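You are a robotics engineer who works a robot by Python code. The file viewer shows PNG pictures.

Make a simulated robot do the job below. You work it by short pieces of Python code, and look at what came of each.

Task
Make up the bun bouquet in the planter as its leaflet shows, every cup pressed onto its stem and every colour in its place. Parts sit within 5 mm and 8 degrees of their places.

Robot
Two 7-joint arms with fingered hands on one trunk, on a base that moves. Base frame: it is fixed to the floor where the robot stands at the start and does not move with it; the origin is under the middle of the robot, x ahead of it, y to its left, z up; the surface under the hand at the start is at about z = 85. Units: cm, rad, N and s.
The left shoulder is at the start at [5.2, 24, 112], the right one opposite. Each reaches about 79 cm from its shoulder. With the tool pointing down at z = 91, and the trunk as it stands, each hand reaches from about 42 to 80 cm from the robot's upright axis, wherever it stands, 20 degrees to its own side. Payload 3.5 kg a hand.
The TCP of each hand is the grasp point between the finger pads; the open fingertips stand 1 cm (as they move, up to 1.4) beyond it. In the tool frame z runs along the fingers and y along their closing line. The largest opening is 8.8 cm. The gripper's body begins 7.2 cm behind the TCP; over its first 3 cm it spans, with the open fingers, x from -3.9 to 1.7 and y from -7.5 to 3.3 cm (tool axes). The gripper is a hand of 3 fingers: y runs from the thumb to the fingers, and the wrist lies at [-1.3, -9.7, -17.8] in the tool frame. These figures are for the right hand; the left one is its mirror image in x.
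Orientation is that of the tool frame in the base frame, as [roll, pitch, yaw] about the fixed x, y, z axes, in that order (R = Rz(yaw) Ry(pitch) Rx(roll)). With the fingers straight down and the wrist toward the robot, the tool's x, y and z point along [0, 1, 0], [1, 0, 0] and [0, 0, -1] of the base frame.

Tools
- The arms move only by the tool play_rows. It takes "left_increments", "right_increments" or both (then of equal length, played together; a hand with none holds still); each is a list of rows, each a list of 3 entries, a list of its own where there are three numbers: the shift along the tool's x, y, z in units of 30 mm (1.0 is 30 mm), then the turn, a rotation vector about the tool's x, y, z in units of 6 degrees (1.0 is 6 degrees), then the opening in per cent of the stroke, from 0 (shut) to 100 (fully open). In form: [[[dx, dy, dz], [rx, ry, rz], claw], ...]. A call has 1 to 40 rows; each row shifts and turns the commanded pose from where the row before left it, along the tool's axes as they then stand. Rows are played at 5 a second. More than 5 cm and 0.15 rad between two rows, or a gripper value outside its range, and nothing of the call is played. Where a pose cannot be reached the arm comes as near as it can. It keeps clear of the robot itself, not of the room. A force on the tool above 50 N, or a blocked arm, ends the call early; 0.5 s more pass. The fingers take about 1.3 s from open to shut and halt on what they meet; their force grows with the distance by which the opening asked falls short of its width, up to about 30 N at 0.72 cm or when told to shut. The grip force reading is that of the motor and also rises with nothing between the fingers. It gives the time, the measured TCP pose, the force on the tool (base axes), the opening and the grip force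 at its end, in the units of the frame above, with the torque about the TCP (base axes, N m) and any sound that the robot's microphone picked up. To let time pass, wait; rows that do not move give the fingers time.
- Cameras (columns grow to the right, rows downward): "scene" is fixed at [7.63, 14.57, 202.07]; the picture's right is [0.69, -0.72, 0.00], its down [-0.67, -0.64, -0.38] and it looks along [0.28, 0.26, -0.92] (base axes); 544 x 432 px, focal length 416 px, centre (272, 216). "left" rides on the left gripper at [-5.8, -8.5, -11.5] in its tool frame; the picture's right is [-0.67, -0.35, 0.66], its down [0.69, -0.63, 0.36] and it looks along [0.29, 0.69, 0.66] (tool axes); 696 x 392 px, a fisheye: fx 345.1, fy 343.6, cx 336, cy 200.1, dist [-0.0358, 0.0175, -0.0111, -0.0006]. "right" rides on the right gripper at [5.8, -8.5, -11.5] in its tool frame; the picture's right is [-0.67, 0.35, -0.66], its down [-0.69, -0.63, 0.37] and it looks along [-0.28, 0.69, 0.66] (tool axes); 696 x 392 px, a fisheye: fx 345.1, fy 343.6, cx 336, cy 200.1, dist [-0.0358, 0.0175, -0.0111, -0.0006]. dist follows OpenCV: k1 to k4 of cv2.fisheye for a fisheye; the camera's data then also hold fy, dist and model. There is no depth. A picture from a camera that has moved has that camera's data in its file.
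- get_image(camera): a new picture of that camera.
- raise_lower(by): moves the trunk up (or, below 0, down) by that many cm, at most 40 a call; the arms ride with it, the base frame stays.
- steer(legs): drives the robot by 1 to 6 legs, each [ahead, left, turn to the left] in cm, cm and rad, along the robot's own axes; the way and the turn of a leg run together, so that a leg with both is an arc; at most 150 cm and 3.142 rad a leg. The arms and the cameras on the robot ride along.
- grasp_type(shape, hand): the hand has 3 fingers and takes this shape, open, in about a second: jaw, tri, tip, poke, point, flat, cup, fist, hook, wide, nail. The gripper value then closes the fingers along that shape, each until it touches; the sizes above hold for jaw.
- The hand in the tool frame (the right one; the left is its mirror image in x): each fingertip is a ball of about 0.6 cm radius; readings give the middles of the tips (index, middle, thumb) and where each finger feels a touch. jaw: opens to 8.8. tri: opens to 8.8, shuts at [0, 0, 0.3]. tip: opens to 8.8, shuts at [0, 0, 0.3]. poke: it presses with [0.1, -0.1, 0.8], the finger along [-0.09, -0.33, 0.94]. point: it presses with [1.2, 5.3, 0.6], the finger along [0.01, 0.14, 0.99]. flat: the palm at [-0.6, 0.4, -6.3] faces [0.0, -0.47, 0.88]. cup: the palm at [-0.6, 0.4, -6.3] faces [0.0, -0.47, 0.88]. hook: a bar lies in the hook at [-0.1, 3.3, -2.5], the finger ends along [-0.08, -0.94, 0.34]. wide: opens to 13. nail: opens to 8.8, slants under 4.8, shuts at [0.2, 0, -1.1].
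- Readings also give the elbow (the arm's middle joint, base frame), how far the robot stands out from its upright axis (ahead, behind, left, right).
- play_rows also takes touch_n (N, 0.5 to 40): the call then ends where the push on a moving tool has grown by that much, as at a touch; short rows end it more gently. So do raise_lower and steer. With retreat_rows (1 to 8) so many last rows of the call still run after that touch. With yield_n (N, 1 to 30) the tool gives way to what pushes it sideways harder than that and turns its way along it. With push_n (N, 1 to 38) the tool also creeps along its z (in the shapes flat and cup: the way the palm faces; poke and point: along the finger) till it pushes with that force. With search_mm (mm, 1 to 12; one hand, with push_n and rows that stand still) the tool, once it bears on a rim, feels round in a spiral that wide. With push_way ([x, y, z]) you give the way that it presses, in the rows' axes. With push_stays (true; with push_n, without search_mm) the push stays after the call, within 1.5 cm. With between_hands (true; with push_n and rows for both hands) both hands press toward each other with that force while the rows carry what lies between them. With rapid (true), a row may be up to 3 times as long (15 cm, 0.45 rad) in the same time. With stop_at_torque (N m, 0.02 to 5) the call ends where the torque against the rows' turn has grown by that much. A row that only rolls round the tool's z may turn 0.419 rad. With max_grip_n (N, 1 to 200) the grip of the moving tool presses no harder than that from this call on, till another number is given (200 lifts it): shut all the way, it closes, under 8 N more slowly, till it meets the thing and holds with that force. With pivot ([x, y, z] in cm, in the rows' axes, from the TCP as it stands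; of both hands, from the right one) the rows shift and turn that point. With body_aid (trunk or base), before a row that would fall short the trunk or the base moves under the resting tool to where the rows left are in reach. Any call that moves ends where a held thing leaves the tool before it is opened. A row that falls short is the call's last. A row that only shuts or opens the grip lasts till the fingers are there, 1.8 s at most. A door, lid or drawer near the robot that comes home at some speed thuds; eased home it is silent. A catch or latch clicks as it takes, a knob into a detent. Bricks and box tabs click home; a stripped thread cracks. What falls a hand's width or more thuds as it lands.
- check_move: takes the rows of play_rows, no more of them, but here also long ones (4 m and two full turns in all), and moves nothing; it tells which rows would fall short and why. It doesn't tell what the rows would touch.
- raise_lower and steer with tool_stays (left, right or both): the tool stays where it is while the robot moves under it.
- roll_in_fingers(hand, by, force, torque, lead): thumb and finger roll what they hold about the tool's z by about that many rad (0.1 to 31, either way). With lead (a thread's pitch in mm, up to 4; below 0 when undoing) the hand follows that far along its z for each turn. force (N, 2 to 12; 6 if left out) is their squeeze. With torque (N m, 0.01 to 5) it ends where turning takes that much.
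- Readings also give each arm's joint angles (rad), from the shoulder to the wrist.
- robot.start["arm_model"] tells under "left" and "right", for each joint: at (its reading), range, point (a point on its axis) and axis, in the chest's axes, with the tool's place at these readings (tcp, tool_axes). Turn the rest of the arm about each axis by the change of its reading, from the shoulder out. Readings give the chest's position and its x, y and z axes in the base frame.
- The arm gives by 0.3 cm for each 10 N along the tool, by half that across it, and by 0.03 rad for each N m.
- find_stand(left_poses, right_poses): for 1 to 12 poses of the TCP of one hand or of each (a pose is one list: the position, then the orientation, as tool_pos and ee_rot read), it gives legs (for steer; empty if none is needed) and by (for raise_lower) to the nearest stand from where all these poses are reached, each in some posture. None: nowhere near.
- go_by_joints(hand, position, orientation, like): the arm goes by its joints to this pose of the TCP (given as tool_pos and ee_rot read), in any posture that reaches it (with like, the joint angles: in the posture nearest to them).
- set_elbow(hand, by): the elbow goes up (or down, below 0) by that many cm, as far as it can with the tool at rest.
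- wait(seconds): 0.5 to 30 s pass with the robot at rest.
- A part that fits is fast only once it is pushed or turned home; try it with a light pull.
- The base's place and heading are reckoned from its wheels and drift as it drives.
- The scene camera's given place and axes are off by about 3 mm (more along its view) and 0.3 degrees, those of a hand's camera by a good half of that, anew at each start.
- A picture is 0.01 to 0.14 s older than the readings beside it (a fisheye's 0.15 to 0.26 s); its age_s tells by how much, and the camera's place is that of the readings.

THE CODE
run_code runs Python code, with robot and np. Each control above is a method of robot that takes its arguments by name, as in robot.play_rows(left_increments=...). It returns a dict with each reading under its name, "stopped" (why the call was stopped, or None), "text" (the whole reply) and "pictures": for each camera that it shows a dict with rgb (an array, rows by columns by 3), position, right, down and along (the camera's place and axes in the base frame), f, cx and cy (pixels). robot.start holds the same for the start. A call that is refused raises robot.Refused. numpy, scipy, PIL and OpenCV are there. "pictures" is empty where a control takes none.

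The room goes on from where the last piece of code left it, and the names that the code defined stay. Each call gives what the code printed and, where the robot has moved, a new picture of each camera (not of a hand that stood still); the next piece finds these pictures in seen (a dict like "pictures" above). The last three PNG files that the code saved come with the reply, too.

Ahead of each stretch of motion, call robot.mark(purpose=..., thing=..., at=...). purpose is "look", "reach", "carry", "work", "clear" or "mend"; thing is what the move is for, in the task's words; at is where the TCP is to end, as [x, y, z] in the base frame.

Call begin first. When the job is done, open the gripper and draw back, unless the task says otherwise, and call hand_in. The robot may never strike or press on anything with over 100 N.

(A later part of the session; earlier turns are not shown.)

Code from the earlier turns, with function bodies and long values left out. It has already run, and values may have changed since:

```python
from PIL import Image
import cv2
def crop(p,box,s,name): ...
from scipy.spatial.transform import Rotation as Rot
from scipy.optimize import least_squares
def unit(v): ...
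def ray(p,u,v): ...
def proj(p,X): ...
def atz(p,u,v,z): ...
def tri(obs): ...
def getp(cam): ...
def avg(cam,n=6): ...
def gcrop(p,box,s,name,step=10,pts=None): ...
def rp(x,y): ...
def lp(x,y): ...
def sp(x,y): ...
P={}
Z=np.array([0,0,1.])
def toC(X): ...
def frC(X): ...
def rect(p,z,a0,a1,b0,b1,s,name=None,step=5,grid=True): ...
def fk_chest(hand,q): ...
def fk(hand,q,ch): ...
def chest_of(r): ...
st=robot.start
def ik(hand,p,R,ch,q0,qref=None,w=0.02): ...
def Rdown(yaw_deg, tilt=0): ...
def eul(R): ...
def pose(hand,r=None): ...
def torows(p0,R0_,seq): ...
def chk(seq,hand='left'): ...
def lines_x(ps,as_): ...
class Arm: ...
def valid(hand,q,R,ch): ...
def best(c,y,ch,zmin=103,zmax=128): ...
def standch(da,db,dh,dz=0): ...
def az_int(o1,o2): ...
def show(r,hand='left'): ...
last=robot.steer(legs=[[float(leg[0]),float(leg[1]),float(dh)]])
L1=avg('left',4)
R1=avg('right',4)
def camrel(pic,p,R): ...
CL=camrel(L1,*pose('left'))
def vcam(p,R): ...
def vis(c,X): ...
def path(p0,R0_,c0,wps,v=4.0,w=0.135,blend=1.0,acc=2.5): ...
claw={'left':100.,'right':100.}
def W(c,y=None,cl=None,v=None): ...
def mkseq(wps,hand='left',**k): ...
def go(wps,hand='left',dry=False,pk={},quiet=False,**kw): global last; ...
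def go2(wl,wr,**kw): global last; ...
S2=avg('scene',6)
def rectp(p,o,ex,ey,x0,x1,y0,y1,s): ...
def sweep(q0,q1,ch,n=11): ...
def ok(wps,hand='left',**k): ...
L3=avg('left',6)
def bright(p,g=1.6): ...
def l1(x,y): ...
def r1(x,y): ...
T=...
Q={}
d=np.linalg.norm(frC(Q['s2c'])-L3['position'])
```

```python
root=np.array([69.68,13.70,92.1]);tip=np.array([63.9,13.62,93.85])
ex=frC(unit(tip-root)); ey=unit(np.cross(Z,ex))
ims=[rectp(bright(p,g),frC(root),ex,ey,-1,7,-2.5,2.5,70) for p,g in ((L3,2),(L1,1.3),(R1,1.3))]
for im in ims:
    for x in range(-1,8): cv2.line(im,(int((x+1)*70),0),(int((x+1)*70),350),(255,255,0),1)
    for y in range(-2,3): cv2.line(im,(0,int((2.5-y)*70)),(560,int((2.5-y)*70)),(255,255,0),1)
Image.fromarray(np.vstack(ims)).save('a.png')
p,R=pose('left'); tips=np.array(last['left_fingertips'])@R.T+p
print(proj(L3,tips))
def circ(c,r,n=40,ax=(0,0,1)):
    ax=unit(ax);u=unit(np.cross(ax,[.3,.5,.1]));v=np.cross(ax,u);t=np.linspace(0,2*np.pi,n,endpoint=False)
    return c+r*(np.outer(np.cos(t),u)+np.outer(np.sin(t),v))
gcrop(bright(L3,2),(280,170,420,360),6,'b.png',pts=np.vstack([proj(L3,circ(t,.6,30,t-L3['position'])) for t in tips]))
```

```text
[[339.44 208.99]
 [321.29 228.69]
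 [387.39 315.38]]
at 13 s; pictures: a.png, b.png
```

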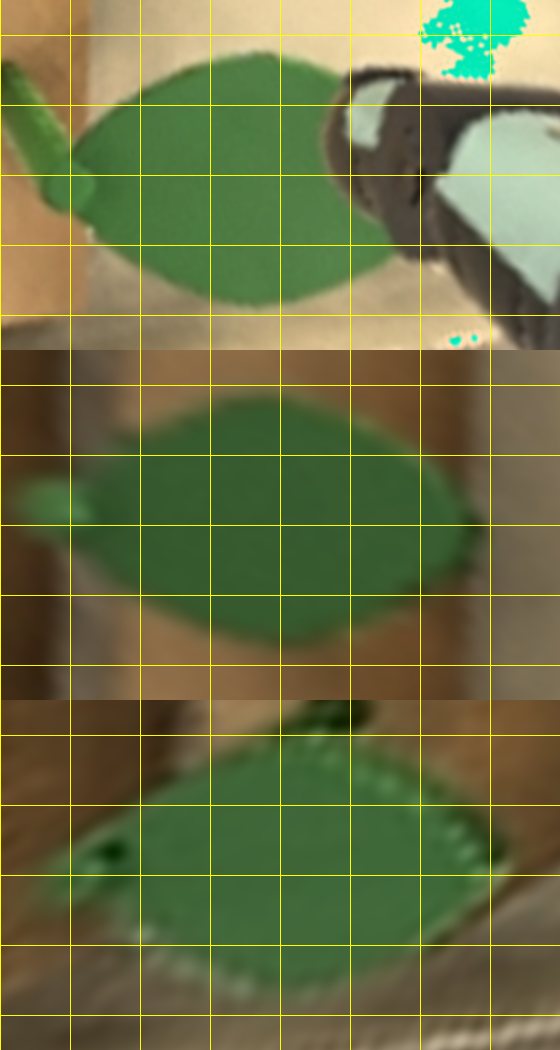

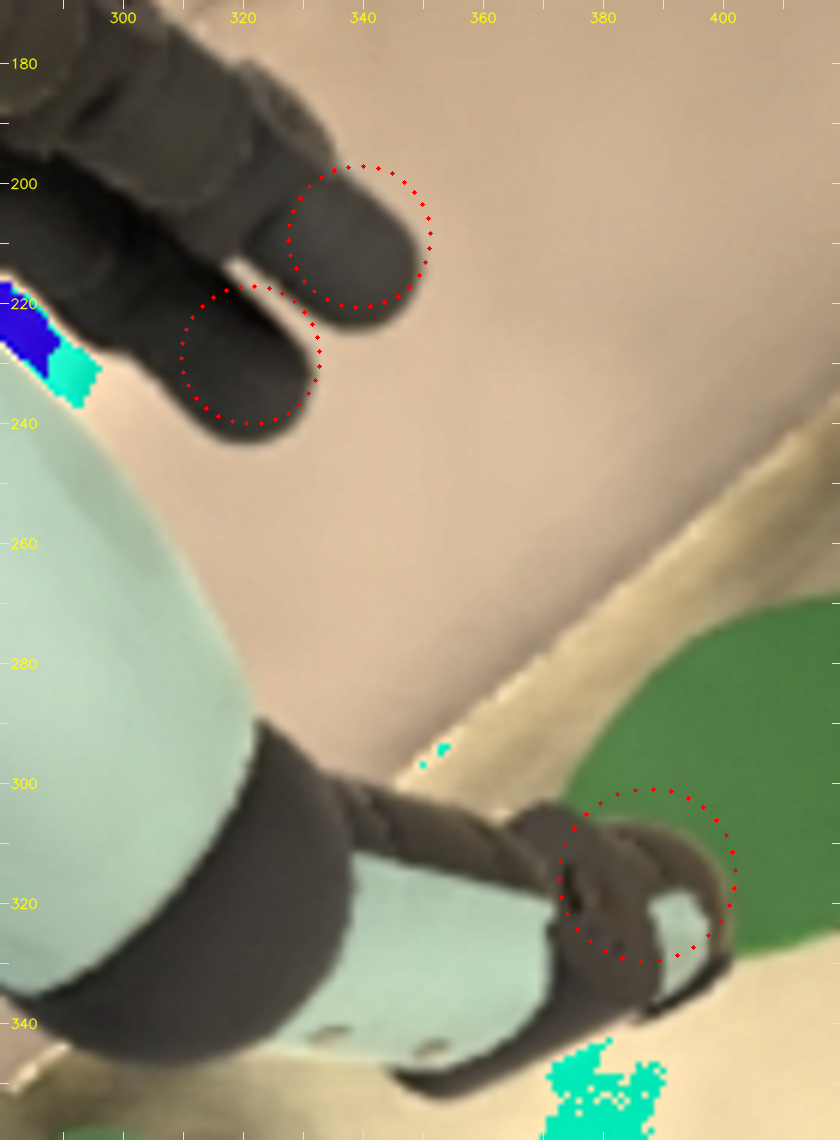

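```python
def bright(p,g=1.6):
    q=dict(p); q['rgb']=(255*np.clip(p['rgb']/255.*float(g),0,1)).astype(np.uint8); return q
DL=np.zeros(6)
def cor(p,d=None):
    d=DL if d is None else d
    if p.get('cor'): p=p['raw']
    q=dict(p); M=np.stack([p['right'],p['down'],p['along']],1)
    q['position']=np.array(p['position'])+M@d[:3]; M=M@Rot.from_rotvec(d[3:]).as_matrix(); q['right'],q['down'],q['along']=M.T; q['cor']=True; q['raw']=p; return q
TOOLCAM=vcam(np.zeros(3),np.eye(3))
tipobs=[([-0.51,3.12,0.29],(338.3,212.8)),([0.94,3.06,0.31],(320.3,231.8)),([-0.07,-3.12,0.33],(386.5,320.3))]
OBS={k:[o for o in T[k] if o[0] is not R1] for k in ('l1t','s1t','s1b','s1c','s2t','s2b','s2c')}
def calib(verbose=True):
    global DL
    names=[k for k in OBS if len(OBS[k])>1]
    X0=np.array([tri(OBS[k])[0] for k in names])
    def f(x):
        d=x[:6]; X=x[6:].reshape(-1,3); r=[d[:3]/.2,d[3:]/.004]
        for t,uv in tipobs: r.append((proj(cor(TOOLCAM,d),t)-uv)/1.5)
        for k,Xk in zip(names,X):
            for p,u,v in OBS[k]: r.append((proj(cor(p,d),Xk)-(u,v))/1.0)
        return np.concatenate(r)
    s=least_squares(f,np.r_[DL,X0.ravel()],x_scale=np.r_[[.1]*3,[.003]*3,[.1]*X0.size]); DL=s.x[:6]
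    out={k:toC(X) for k,X in zip(names,s.x[6:].reshape(-1,3))}
    if verbose:
        print('DL',DL[:3],np.degrees(DL[3:]),'tool shift',CL[1]@DL[:3],'rms',np.sqrt(np.mean(s.fun[6:]**2)),'tips',s.fun[6:6+2*len(tipobs)]*1.5)
        for k in names: print(k,out[k],np.array([proj(cor(p),frC(out[k]))-(u,v) for p,u,v in OBS[k]]).ravel())
    return out
FX=calib()
print(toC(atz(cor(L3),472,280,FX['s1b'][2])))
gcrop(bright(L1,2),(280,150,440,392),5,'a.png',pts=np.vstack([proj(cor(TOOLCAM),circ(np.array(t),.6,30,np.array(t)-CL[0])) for t in st['left_fingertips']]))
```

```text
DL [0.04 0.12 0.03] [-0.07  0.03 -0.  ] tool shift [ 0.06 -0.07  0.09] rms 0.19126088299067623 tips [ 0.38 -0.08  0.2   0.52 -0.34 -0.29]
l1t [69.67 13.72 92.16] [-0.21  0.1   0.    0.11]
s1t [75.42 15.17 96.88] [ 0.04 -0.01 -0.   -0.01]
s1b [75.42 15.13 88.43] [ 0.24 -0.08 -0.   -0.12]
s1c [75.42 15.13 95.63] [ 0.62 -0.12 -0.   -0.25]
s2t [75.45 10.2  96.86] [-0.49  0.18  0.01  0.16]
s2b [75.4  10.14 88.4 ] [-0.04  0.02  0.    0.02]
s2c [75.45 10.18 95.59] [-0.19  0.08  0.    0.07]
[70.05 13.61 88.43]
at 13 s; pictures: a.png
```

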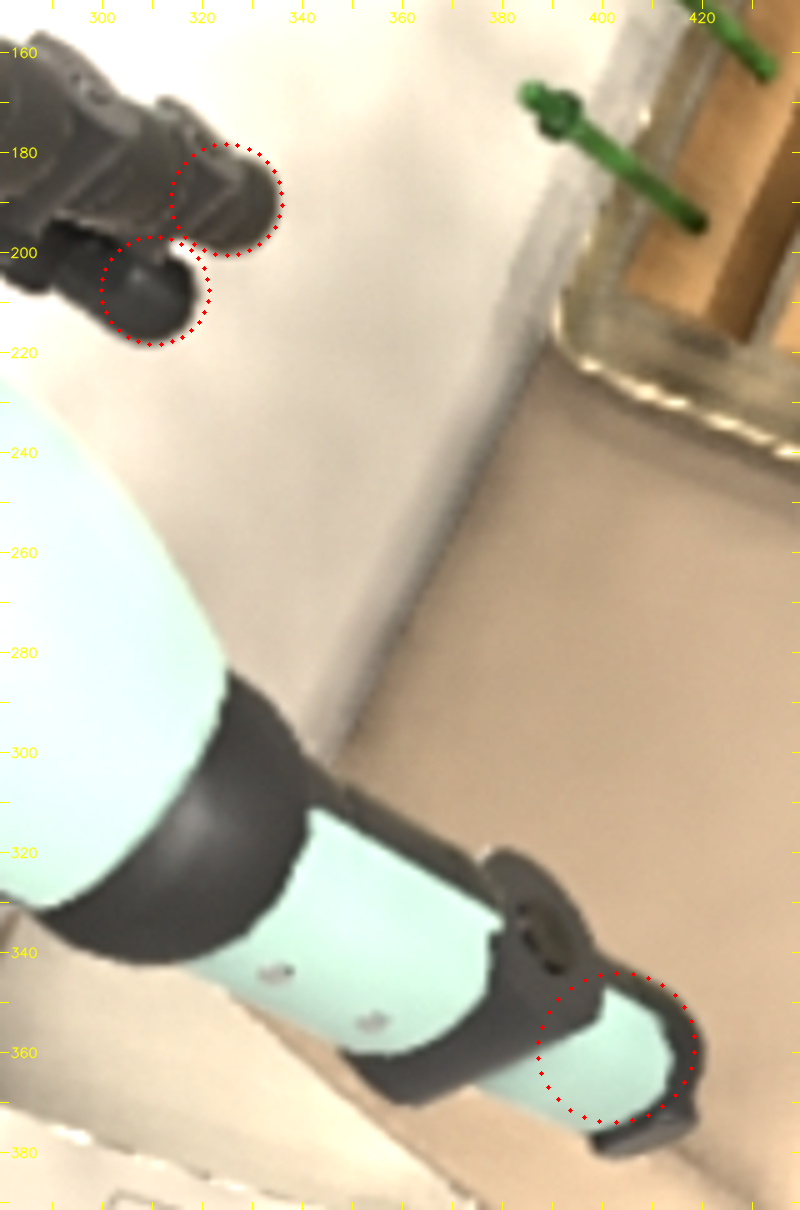

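```python
go([((66.85,13.68,96),90,55,2.5),((66.85,13.68,92.85),90,55,1.5)])
L4=avg('left',3)
gcrop(bright(L4,2),(290,150,520,370),5,'a.png')
```

```text
t 14.2 stopped: None | C [66.76 13.56 92.84] yaw 89.7 z [ 0.  0. -1.] F [-0.32 -0.   -0.4 ] T [-0.   -0.04 -0.01] open 4.96 grip 0.0
   q [ 0.91 -0.04  0.59  1.5   0.1  -2.82  2.5 ] elbow [40.08  6.88 97.26] tips [[-0.51, 3.12, 0.29], [0.94, 3.06, 0.31], [-0.07, -3.12, 0.33]]
   > left joints allow a turn about the tool's z of: [4.363, -0.698]
at 14 s; pictures: scene, left, a.png
```

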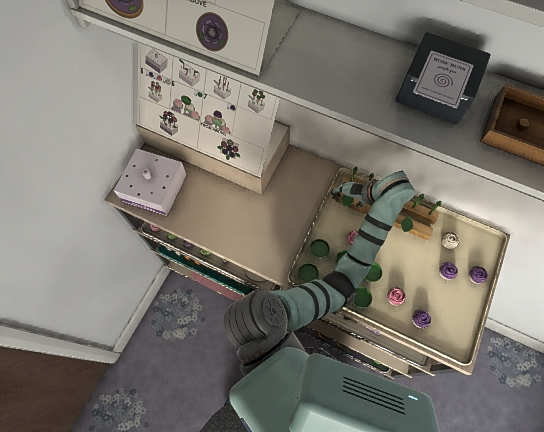

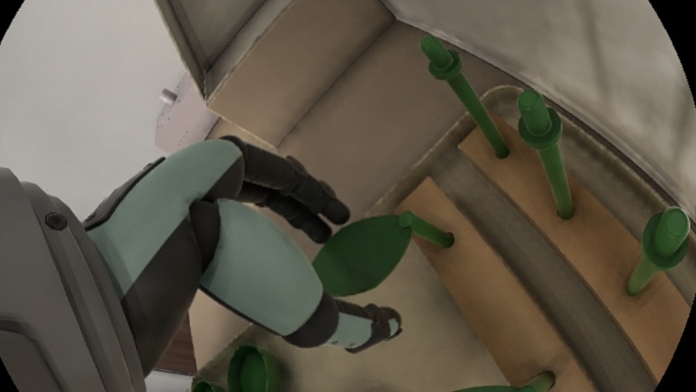

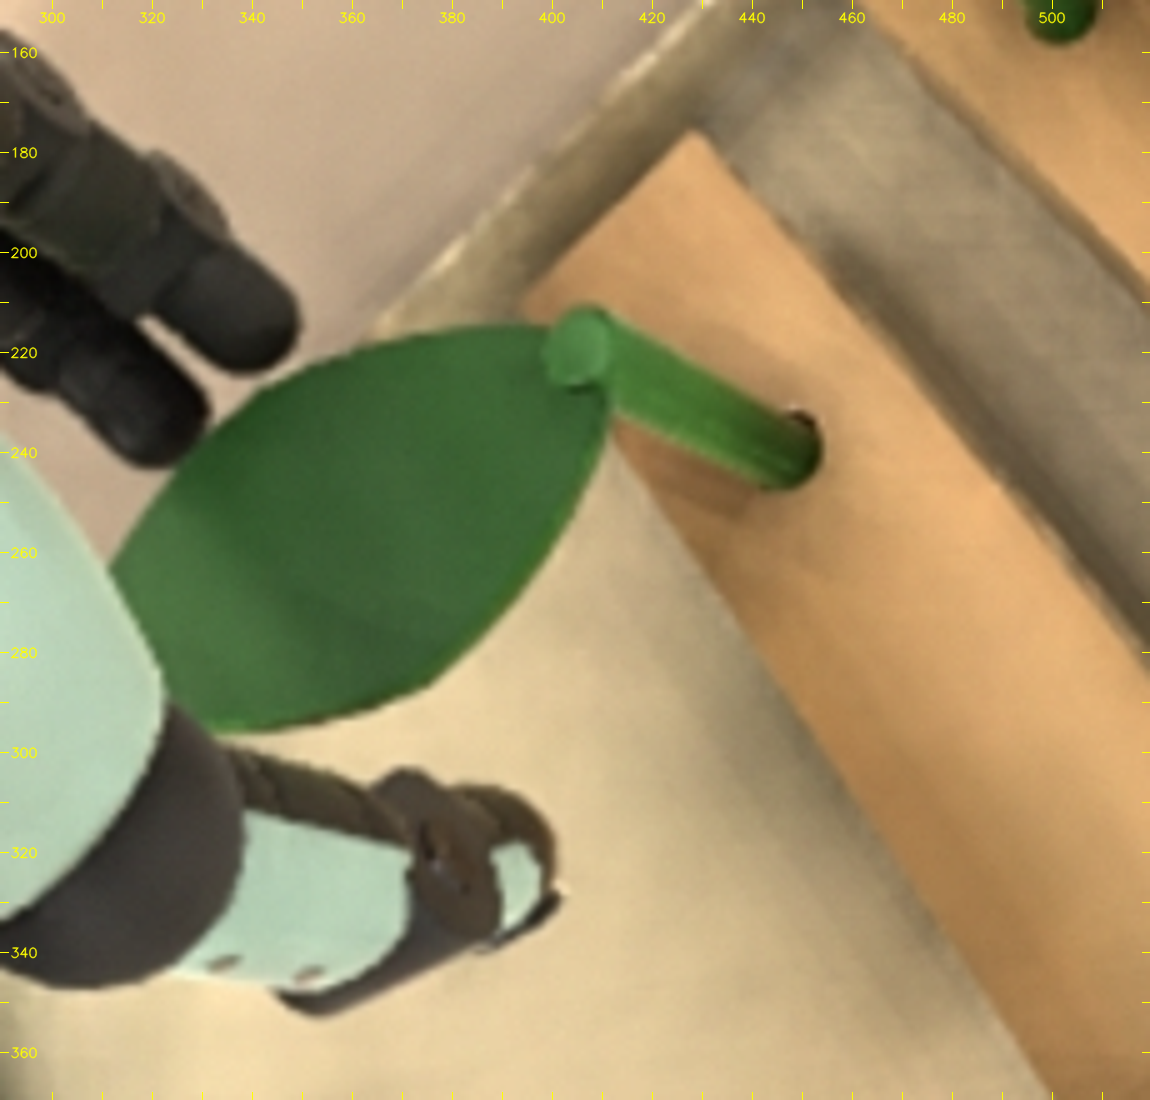

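```python
print(proj(cor(L4),frC(FX['l1t'])))
def grip(c,hand='left',n=1,**kw):
    global last
    last=robot.play_rows(**{hand+'_increments':[[[0,0,0],[0,0,0],c]]*n},**kw); claw[hand]=c; show(last,hand)
grip(0,max_grip_n=8)
L5=avg('left',3)
gcrop(bright(L5,2),(290,150,520,370),5,'a.png')
```

```text
[401.22 217.44]
t 15.5 stopped: None | C [66.78 13.57 92.84] yaw 89.7 z [ 0.  0. -1.] F [-0.91 -0.23 -0.5 ] T [-0.02  0.02 -0.02] open 2.83 grip 6.6
   q [ 0.92 -0.04  0.59  1.5   0.1  -2.82  2.5 ] elbow [40.    7.01 97.33] tips [[-0.54, 2.07, 0.28], [0.85, 1.68, 0.43], [-0.1, -2.37, 0.29]]
   > left_touch: [[-0.47, 1.59, 0.29], [0.72, 1.22, 0.04], [-0.1, -1.9, 0.32]]
   > left joints allow a turn about the tool's z of: [4.363, -0.698]
at 15 s; pictures: scene, left, a.png
```

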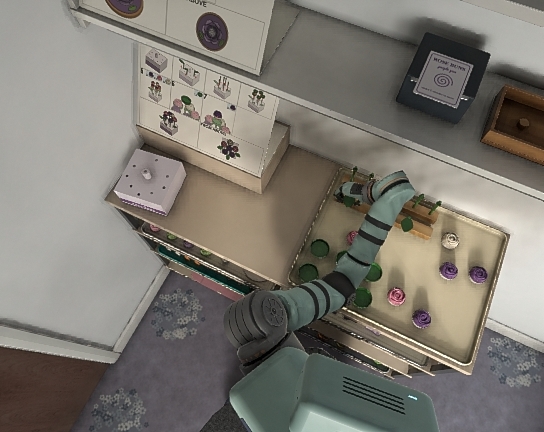

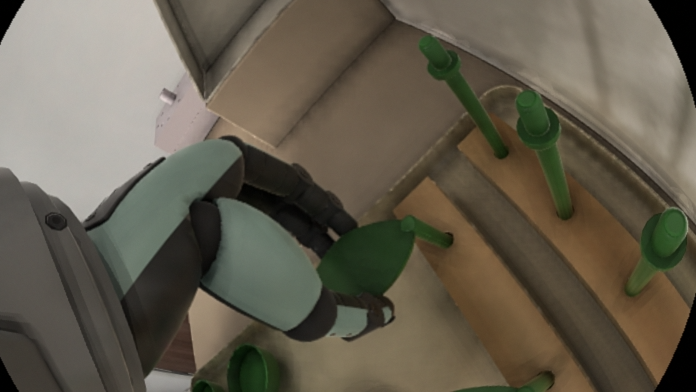

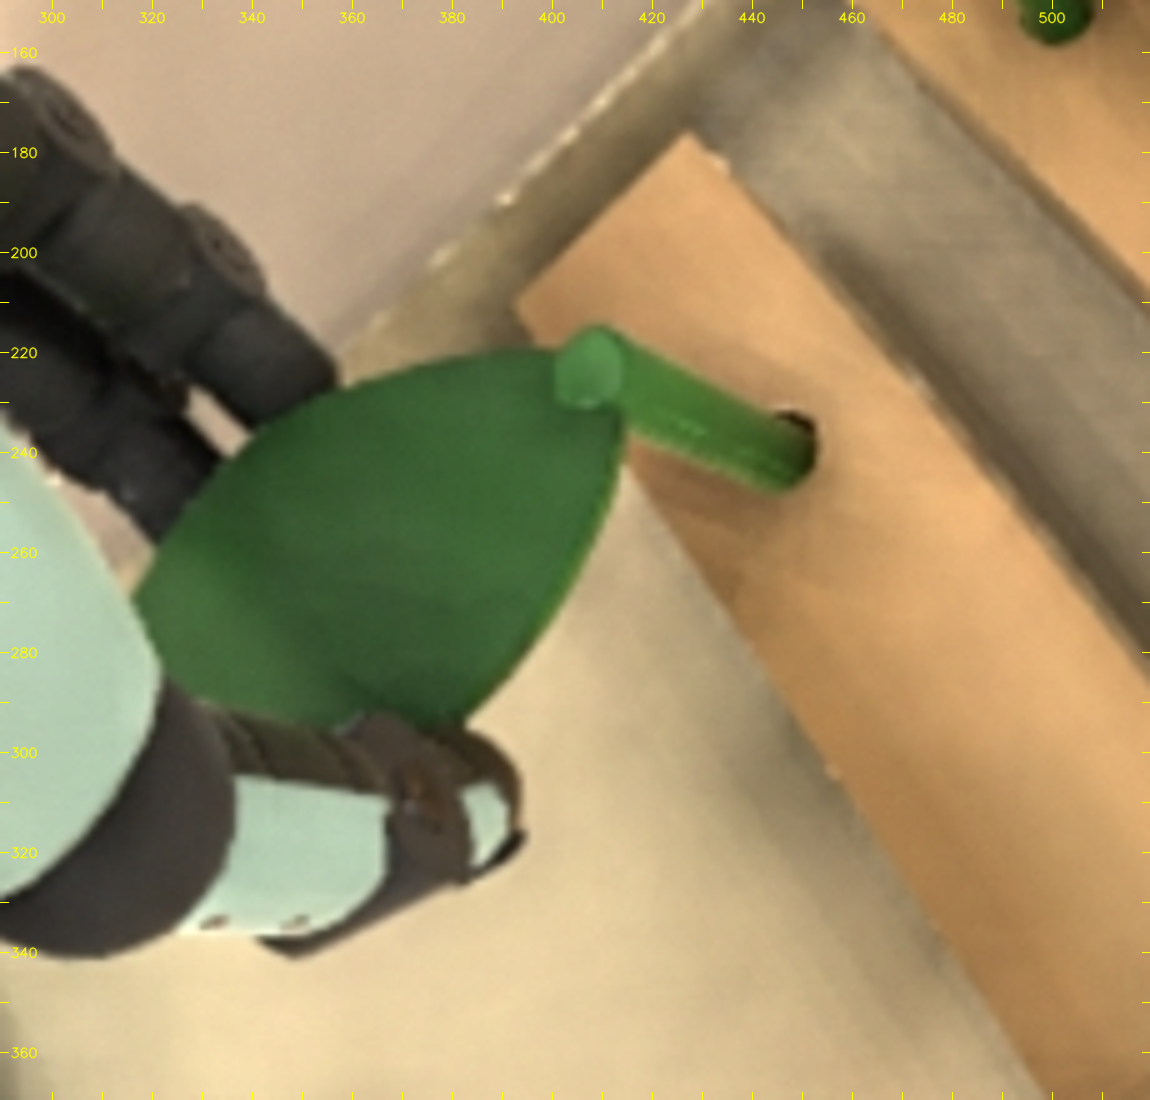

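```python
robot.mark(purpose='carry',thing='first leaf to the front leaf hole of the planter',at=list(map(float,frC((39.1,69.3,97)))))
go([((66.7,13.57,97.5),90,0,1.5),((65,15,100),90,0,2.5),((54,34,104),92,0),((43,58,104),96,0)])
L6=avg('left',5)
gcrop(bright(L6,1.6),(250,60,610,392),3.5,'a.png')
```

```text
t 17.0 stopped: stopped in row 6 (left hand): the held thing left the tool; the commanded pose is now the measured one | C [66.3  13.77 97.58] yaw 90.1 z [-0.  0. -1.] F [ 0.6  -0.09  0.2 ] T [-0.04  0.01 -0.02] open 0.55 grip 0.0
   q [ 1.03 -0.08  0.67  1.56 -0.03 -2.85  2.39] elbow [ 40.75   4.69 100.06] tips [[-0.51, 0.81, 0.49], [0.9, 0.7, 0.26], [-0.01, -0.96, 0.2]]
   > left joints allow a turn about the tool's z of: [4.014, -0.698]
   > stopped in row 6 (left hand): the held thing left the tool; the commanded pose is now the measured one
at 18 s; pictures: scene, left, a.png
```

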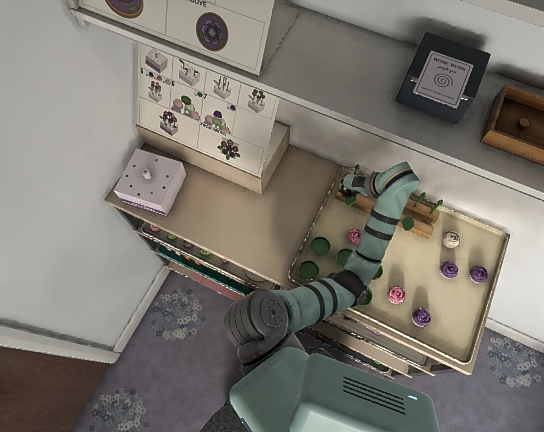

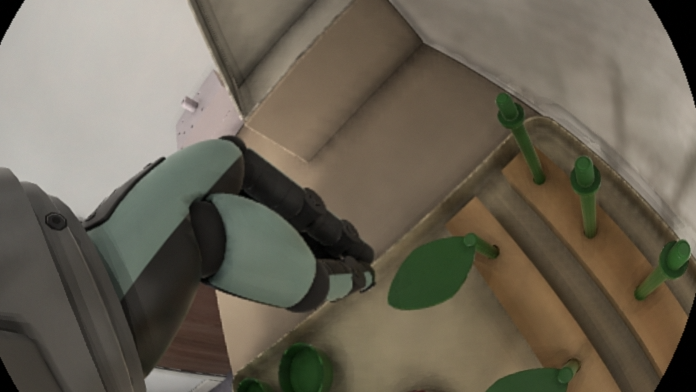

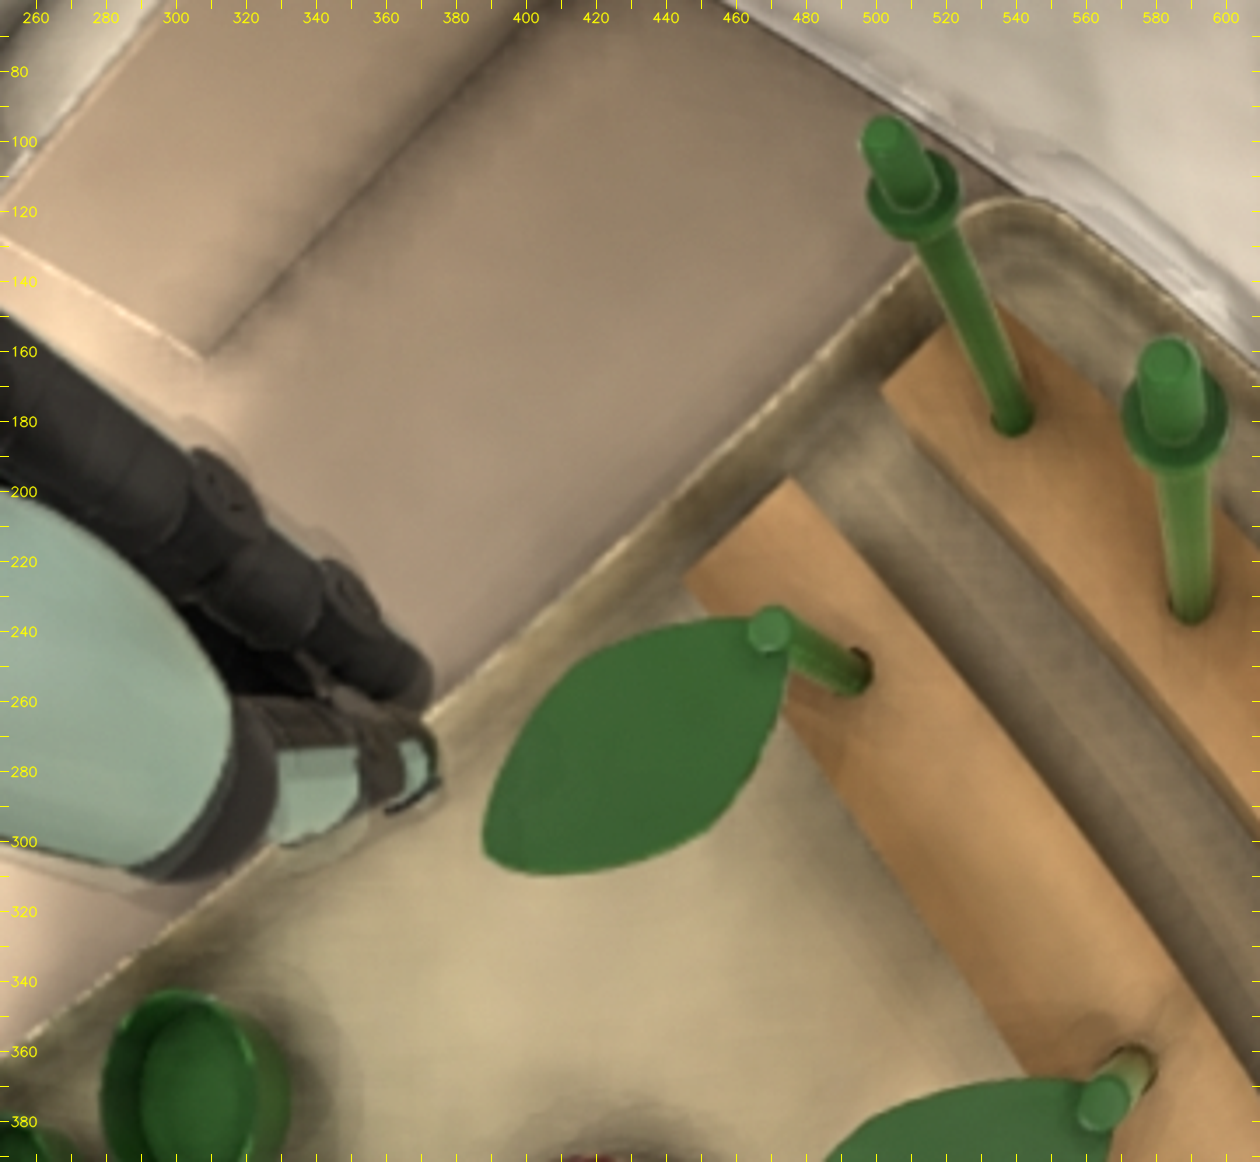

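```python
S3=avg('scene',6);L6=avg('left',4)
a=rect(S2,87,35,85,-35,25,11,step=5);b=rect(S3,87,35,85,-35,25,11,step=5)
Image.fromarray(np.hstack([a,b])).save('a.png')
for k,(u,v) in dict(s1t=(502.5,99),s1b=(539,178.5),s2t=(583,163),s2b=(590,232),l1t=(469,239.5)).items():
    print(k,toC(atz(cor(L6),u,v,FX[k][2])),FX[k])
print(toC(atz(cor(L6),493,251.5,88.4)),toC(atz(cor(L6),389,304,93.6)))
gcrop(bright(L6,2),(440,210,520,280),14,'b.png')
gcrop(bright(L4,2),(390,195,470,265),14,'c.png')
```

```text
s1t [76.16 14.84 96.88] [75.42 15.17 96.88]
s1b [76.13 14.83 88.43] [75.42 15.13 88.43]
s2t [76.09  9.97 96.86] [75.45 10.2  96.86]
s2b [76.04  9.86 88.4 ] [75.4  10.14 88.4 ]
l1t [70.36 13.41 92.16] [69.67 13.72 92.16]
[70.73 13.43 88.4 ] [65.13 12.87 93.6 ]
at 18 s; pictures: a.png, b.png, c.png
```

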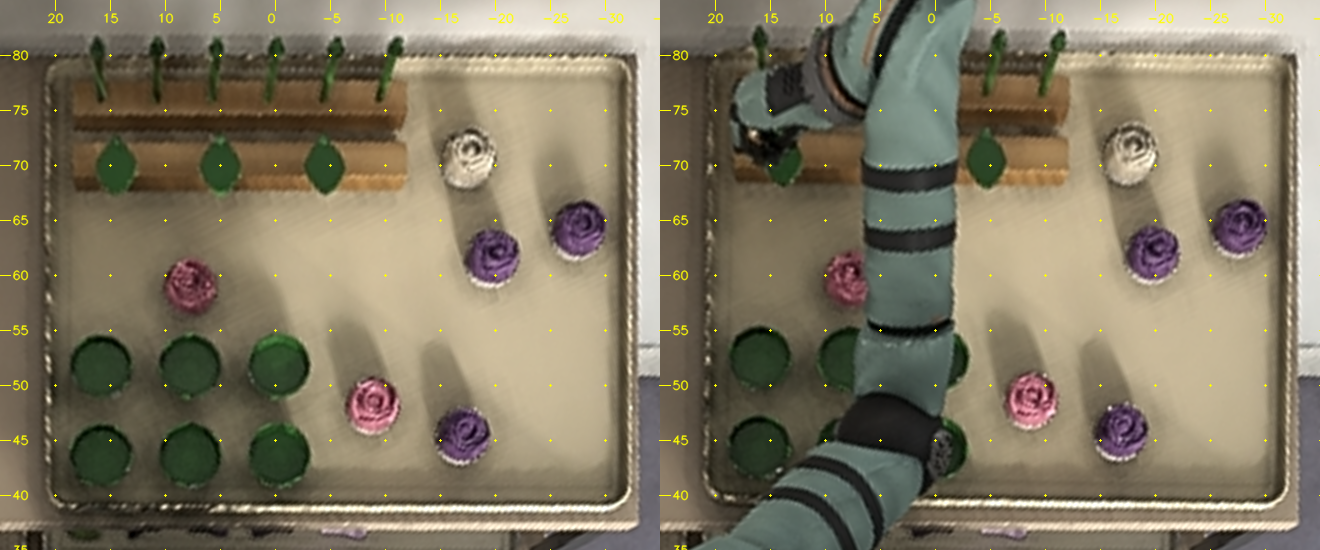

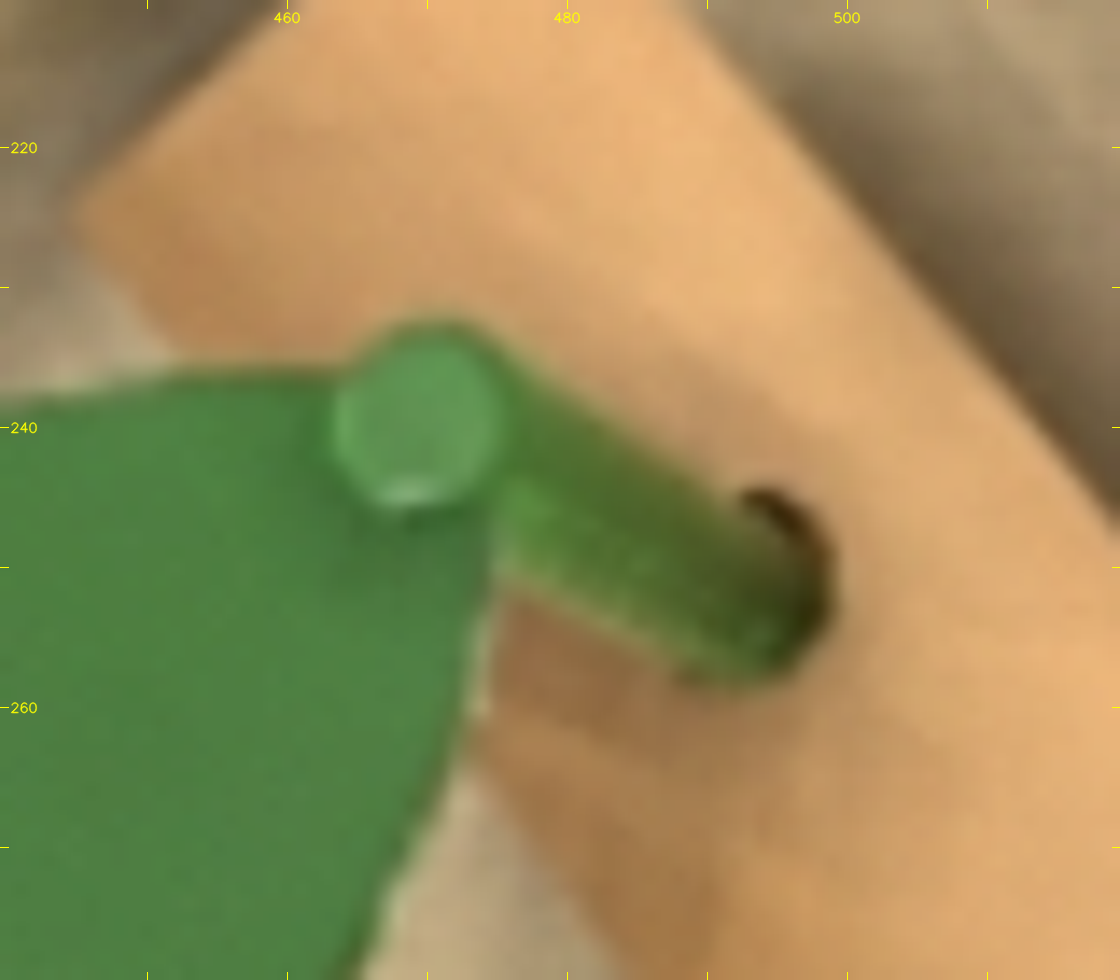

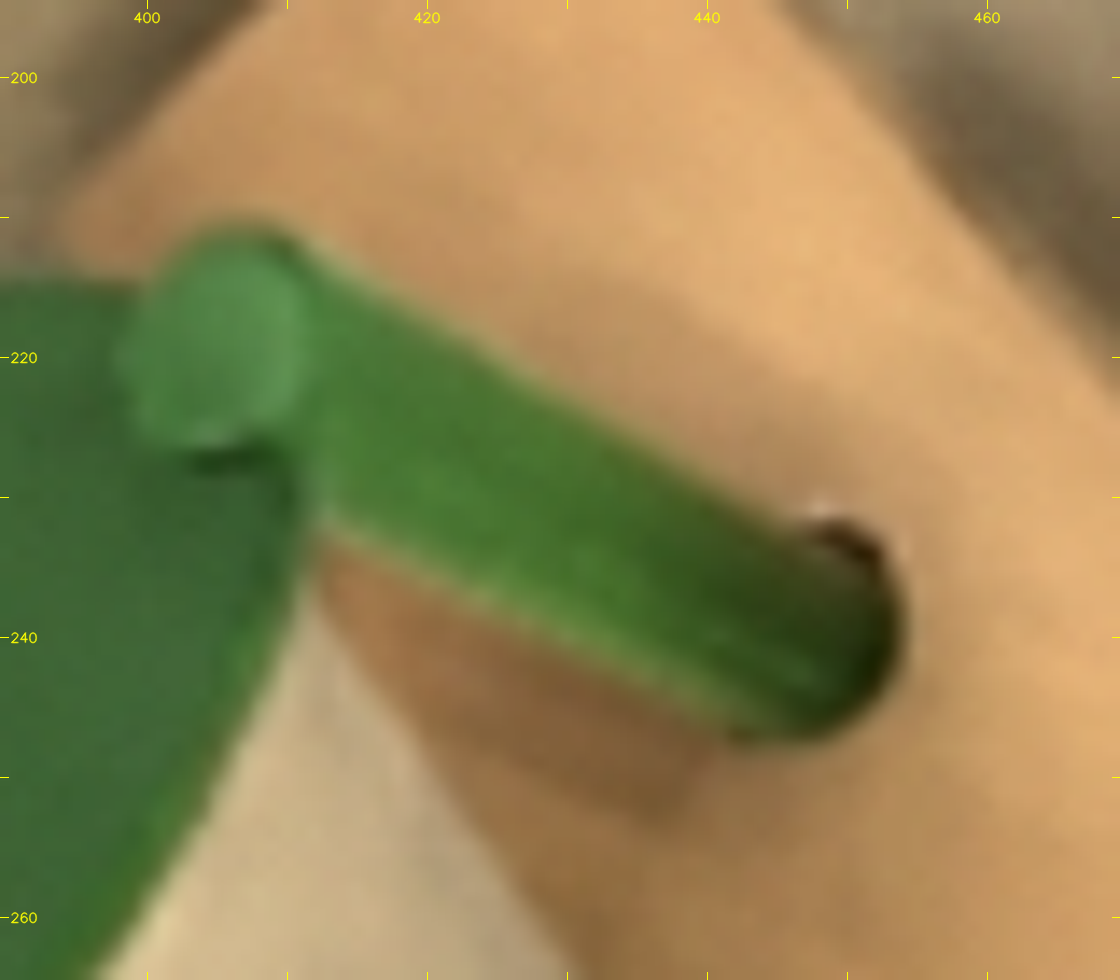

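```python
TC=cor(TOOLCAM)
def atplane(p,u,v,n,d):
    r=ray(p,u,v);o=np.array(p['position']);n=np.array(n,float); return o+r*(d-n@o)/(n@r)
r=robot.wait(seconds=0.5) if False else None
gcrop(bright(L6,2.5),(190,120,400,330),5.5,'a.png')
gcrop(bright(avg('scene',6),1.5),(330,155,410,215),13,'b.png')
p=getp('left');print(p['age_s'])
```

```text
0.188
at 18 s; pictures: a.png, b.png
```

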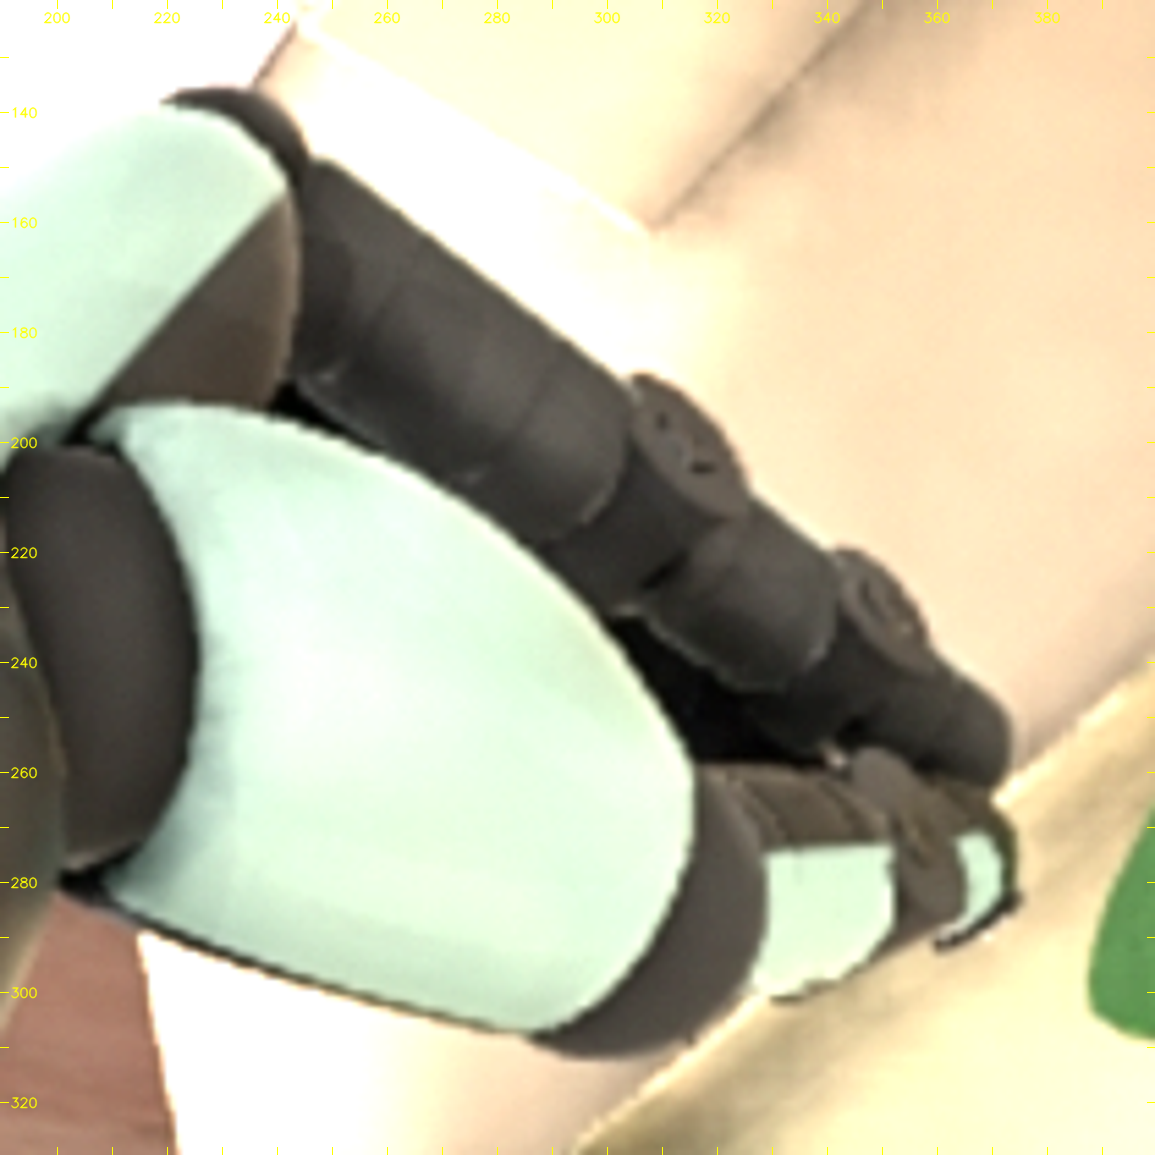

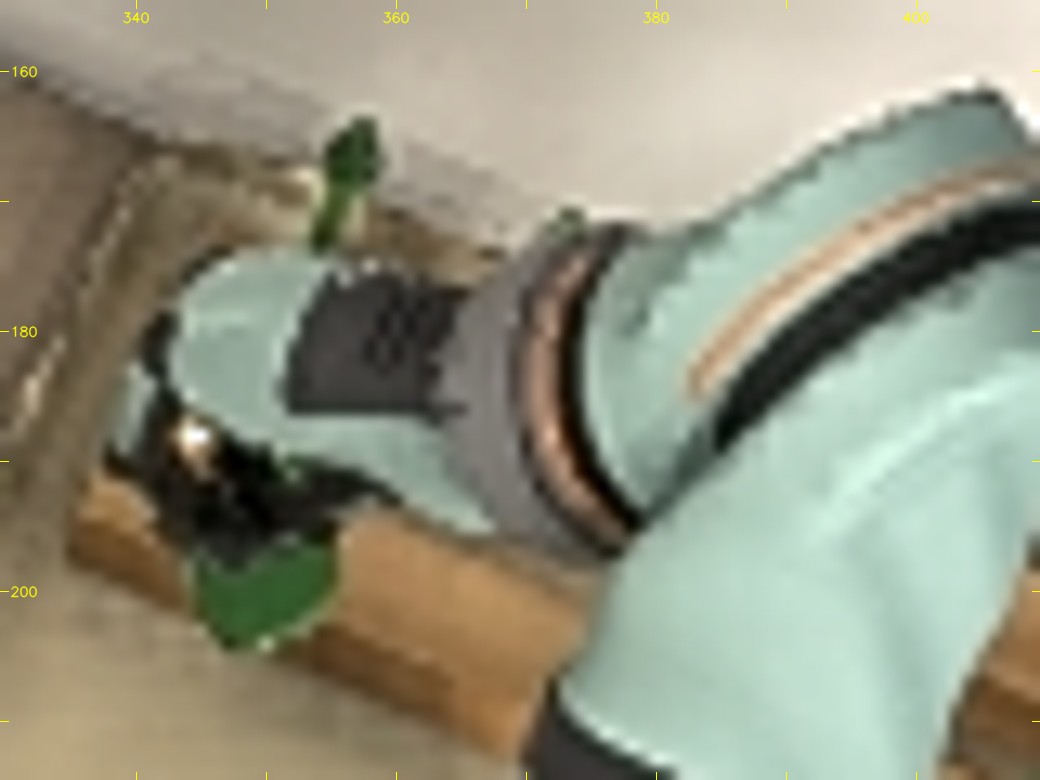

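```python
for nm,(u,v),x in [('DIP shut',(350.5,230),-1.15),('PIP shut',(314.5,201),-1.25),('tip shut',(362,252),-.52),('thumb IP shut',(355,270),-.8),('DIP 2.8',(334,198.5),-1.15),('PIP 2.8',(301,173),-1.25),('DIP 5',(327,188),-1.15),('PIP 5',(298,166),-1.25)]:
    print(nm,[atplane(TC,u,v,(1,0,0),x+dx) for dx in (0,-.2)])
g=lambda: None
print(robot.check_move(left_increments=[[[0,0,0],[0,0,0],0]])['text'])
for y in (90,80,75):
    print(y,chk([((70.5,13.4,97),y),((70.5,13.4,89.7),y),((70.5,13.4,97),y),((54,34,104),y),((42,69.6,100),y+7),((42,69.6,94),y+7)]).split('\n')[0])
    print(y,chk([((70.5,4.4,97),y),((70.5,4.4,89.7),y),((70.5,4.4,97),y),((54,34,104),y),((46,65,103),y-40),((45.5,76.2,100),y-64.4),((45.5,76.2,94),y-64.4)]).split('\n')[0])
```

```text
DIP shut [array([-1.15,  0.7 , -0.91]), array([-1.35,  0.3 , -1.36])]
PIP shut [array([-1.25,  1.41, -2.91]), array([-1.45,  0.98, -3.29])]
tip shut [array([-0.52,  0.43,  0.47]), array([-0.72,  0.09,  0.02])]
thumb IP shut [array([-0.8 , -1.5 , -1.56]), array([-1.  , -1.78, -1.96])]
DIP 2.8 [array([-1.15,  2.91, -0.83]), array([-1.35,  2.42, -1.28])]
PIP 2.8 [array([-1.25,  3.4 , -2.91]), array([-1.45,  2.88, -3.29])]
DIP 5 [array([-1.15,  3.66, -0.96]), array([-1.35,  3.14, -1.41])]
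PIP 5 [array([-1.25,  3.99, -2.88]), array([-1.45,  3.44, -3.26])]
every row is in reach
left fingertips at the last pose, as now bent (base frame): [[59.4, 33.5, 97.3], [58.1, 33.0, 97.3], [59.2, 32.8, 97.4]]
90 every row is in reach
90 every row is in reach
80 every row is in reach
80 every row is in reach
75 every row is in reach
75 every row is in reach
at 18 s; pictures: scene
```

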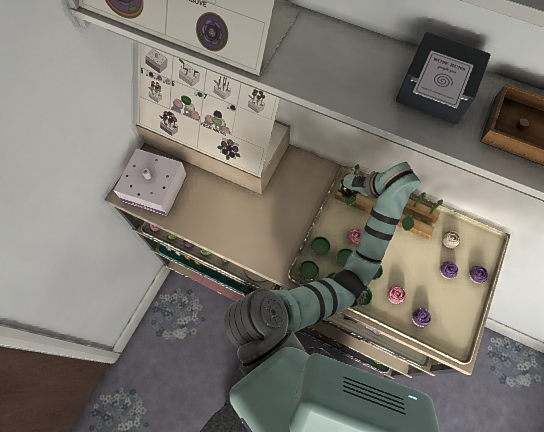

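```python
def patches(p,uvs,name,h=22,s=8,g=2,cols=4,labels=None,pts=None):
    tiles=[]; img=np.pad(bright(p,g)['rgb'],((60,60),(60,60),(0,0)))
    for i,(u,v) in enumerate(uvs):
        u0,v0=int(round(u)),int(round(v))
        t=cv2.resize(img[v0-h+60:v0+h+61,u0-h+60:u0+h+61],None,fx=s,fy=s,interpolation=cv2.INTER_CUBIC).copy()
        for k in range(-h,h+1):
            if (u0+k)%5==0:
                x=int((k+h+.5)*s); cv2.line(t,(x,0),(x,6),(255,255,0),1)
                if (u0+k)%10==0: cv2.putText(t,str(u0+k),(x-12,18),0,.38,(255,255,0),1,cv2.LINE_AA)
            if (v0+k)%5==0:
                y=int((k+h+.5)*s); cv2.line(t,(0,y),(6,y),(255,255,0),1)
                if (v0+k)%10==0: cv2.putText(t,str(v0+k),(8,y+4),0,.38,(255,255,0),1,cv2.LINE_AA)
        for q in ([(u,v)] if pts is None else pts):
            cv2.circle(t,(int((q[0]-u0+h+.5)*s),int((q[1]-v0+h+.5)*s)),2 if pts is None else 1,(255,0,0),-1)
        if labels: cv2.putText(t,labels[i]+' %.1f %.1f'%(u,v),(40,t.shape[0]-8),0,.45,(255,255,255),1,cv2.LINE_AA)
        t[:,-1]=0;t[-1]=0;tiles.append(t)
    while len(tiles)%cols and len(tiles)>cols: tiles.append(np.zeros_like(tiles[0]))
    Image.fromarray(np.vstack([np.hstack(tiles[i:i+cols]) for i in range(0,len(tiles),cols)])).save(name)
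ks=list(FX); patches(L4,[proj(cor(L4),frC(FX[k])) for k in ks],'a.png',labels=ks)
```

```text
at 18 s; pictures: a.png
```

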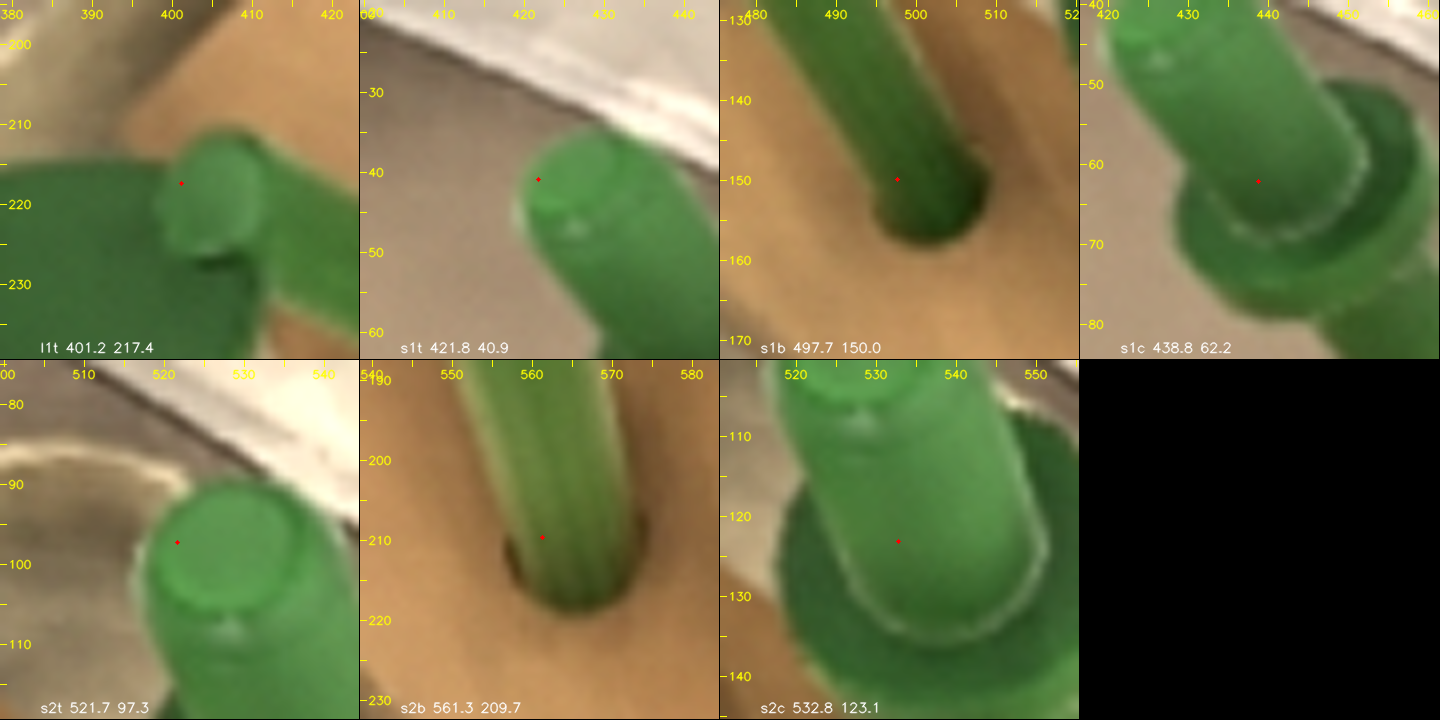

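```python
for k,uv in dict(l1t=(404.7,220),s1t=(426.2,40.3),s1b=(502,151),s1c=(443.3,62.7),s2t=(526.8,98),s2b=(565.7,210.7),s2c=(537,123)).items(): OBS[k].append((L4,*uv))
FX=calib()
def calib2(sp=.08,sr=.003):
    names=[k for k in OBS if len(OBS[k])>1]; pics=[]
    for k in names:
        for p,_,_ in OBS[k]:
            if not any(p is q for q in pics): pics.append(p)
    idx=lambda p:[i for i,q in enumerate(pics) if q is p][0]
    X0=np.array([tri(OBS[k])[0] for k in names]); n=len(pics)
    def f(x):
        d=x[:6]; E=x[6:6+6*n].reshape(-1,6); X=x[6+6*n:].reshape(-1,3); r=[d[:3]/.2,d[3:]/.004,(E/np.r_[[sp]*3,[sr]*3]).ravel()]
        for t,uv in tipobs: r.append((proj(cor(TOOLCAM,d),t)-uv)/1.5)
        cs=[cor(p,d+e) for p,e in zip(pics,E)]
        for k,Xk in zip(names,X):
            for p,u,v in OBS[k]: r.append((proj(cs[idx(p)],Xk)-(u,v))/.6)
        return np.concatenate(r)
    s=least_squares(f,np.r_[DL,np.zeros(6*n),X0.ravel()],x_scale=np.r_[([.1]*3+[.003]*3)*(n+1),[.1]*X0.size])
    print('DL',s.x[:3],np.degrees(s.x[3:6]),'cost',s.cost)
    for p,e in zip(pics,s.x[6:6+6*n].reshape(-1,6)):
        M=np.stack([p['right'],p['down'],p['along']],1); print(toC(M@e[:3]),np.degrees(toC(M@e[3:])))
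    for k,X in zip(names,s.x[6+6*n:].reshape(-1,3)): print(k,toC(X))
    return s
s=calib2()
print([p['position'] for p in (L4,L5)], toC(L4['position']))
```

```text
DL [-0.08  0.1   0.12] [-0.34  0.34 -0.39] tool shift [0.15 0.05 0.06] rms 0.6812395774983113 tips [ 0.76 -1.17  0.3  -0.59  0.17 -0.41]
l1t [69.61 13.74 91.89] [ 0.28  0.54  0.87  0.96 -0.55 -0.72]
s1t [75.43 15.28 96.76] [-0.46 -0.04  1.21 -0.41 -0.89  0.56]
s1b [75.51 15.2  88.08] [-0.21  0.22  1.46  0.08 -1.11  0.11]
s1c [75.44 15.24 95.44] [ 0.24  0.13  1.26 -0.34 -0.9   0.28]
s2t [75.48 10.27 96.74] [-0.75  0.05  1.26 -0.04 -0.83  0.31]
s2b [75.53 10.15 88.07] [-0.39  0.12  1.54  0.13 -1.17  0.12]
s2c [75.49 10.25 95.5 ] [-0.63 -0.23  1.01 -0.27 -0.72  0.41]
DL [0.03 0.13 0.04] [-0.02  0.06 -0.05] cost 5.23677664932833
[ 0. -0.  0.] [-0.03  0.    0.02]
[ 0.02 -0.05  0.01] [-0.13 -0.08 -0.03]
[-0.02  0.05 -0.01] [0.13 0.06 0.01]
l1t [69.69 13.65 92.08]
s1t [75.48 15.11 96.86]
s1b [75.5  15.06 88.33]
s1c [75.48 15.08 95.57]
s2t [75.48 10.14 96.85]
s2b [75.48 10.06 88.35]
s2c [75.48 10.12 95.64]
[array([ 67.68,  26.55, 104.33]), array([ 67.69,  26.58, 104.34])] [ 72.54   4.84 104.33]
at 18 s; pictures: none, as the robot has not moved
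```

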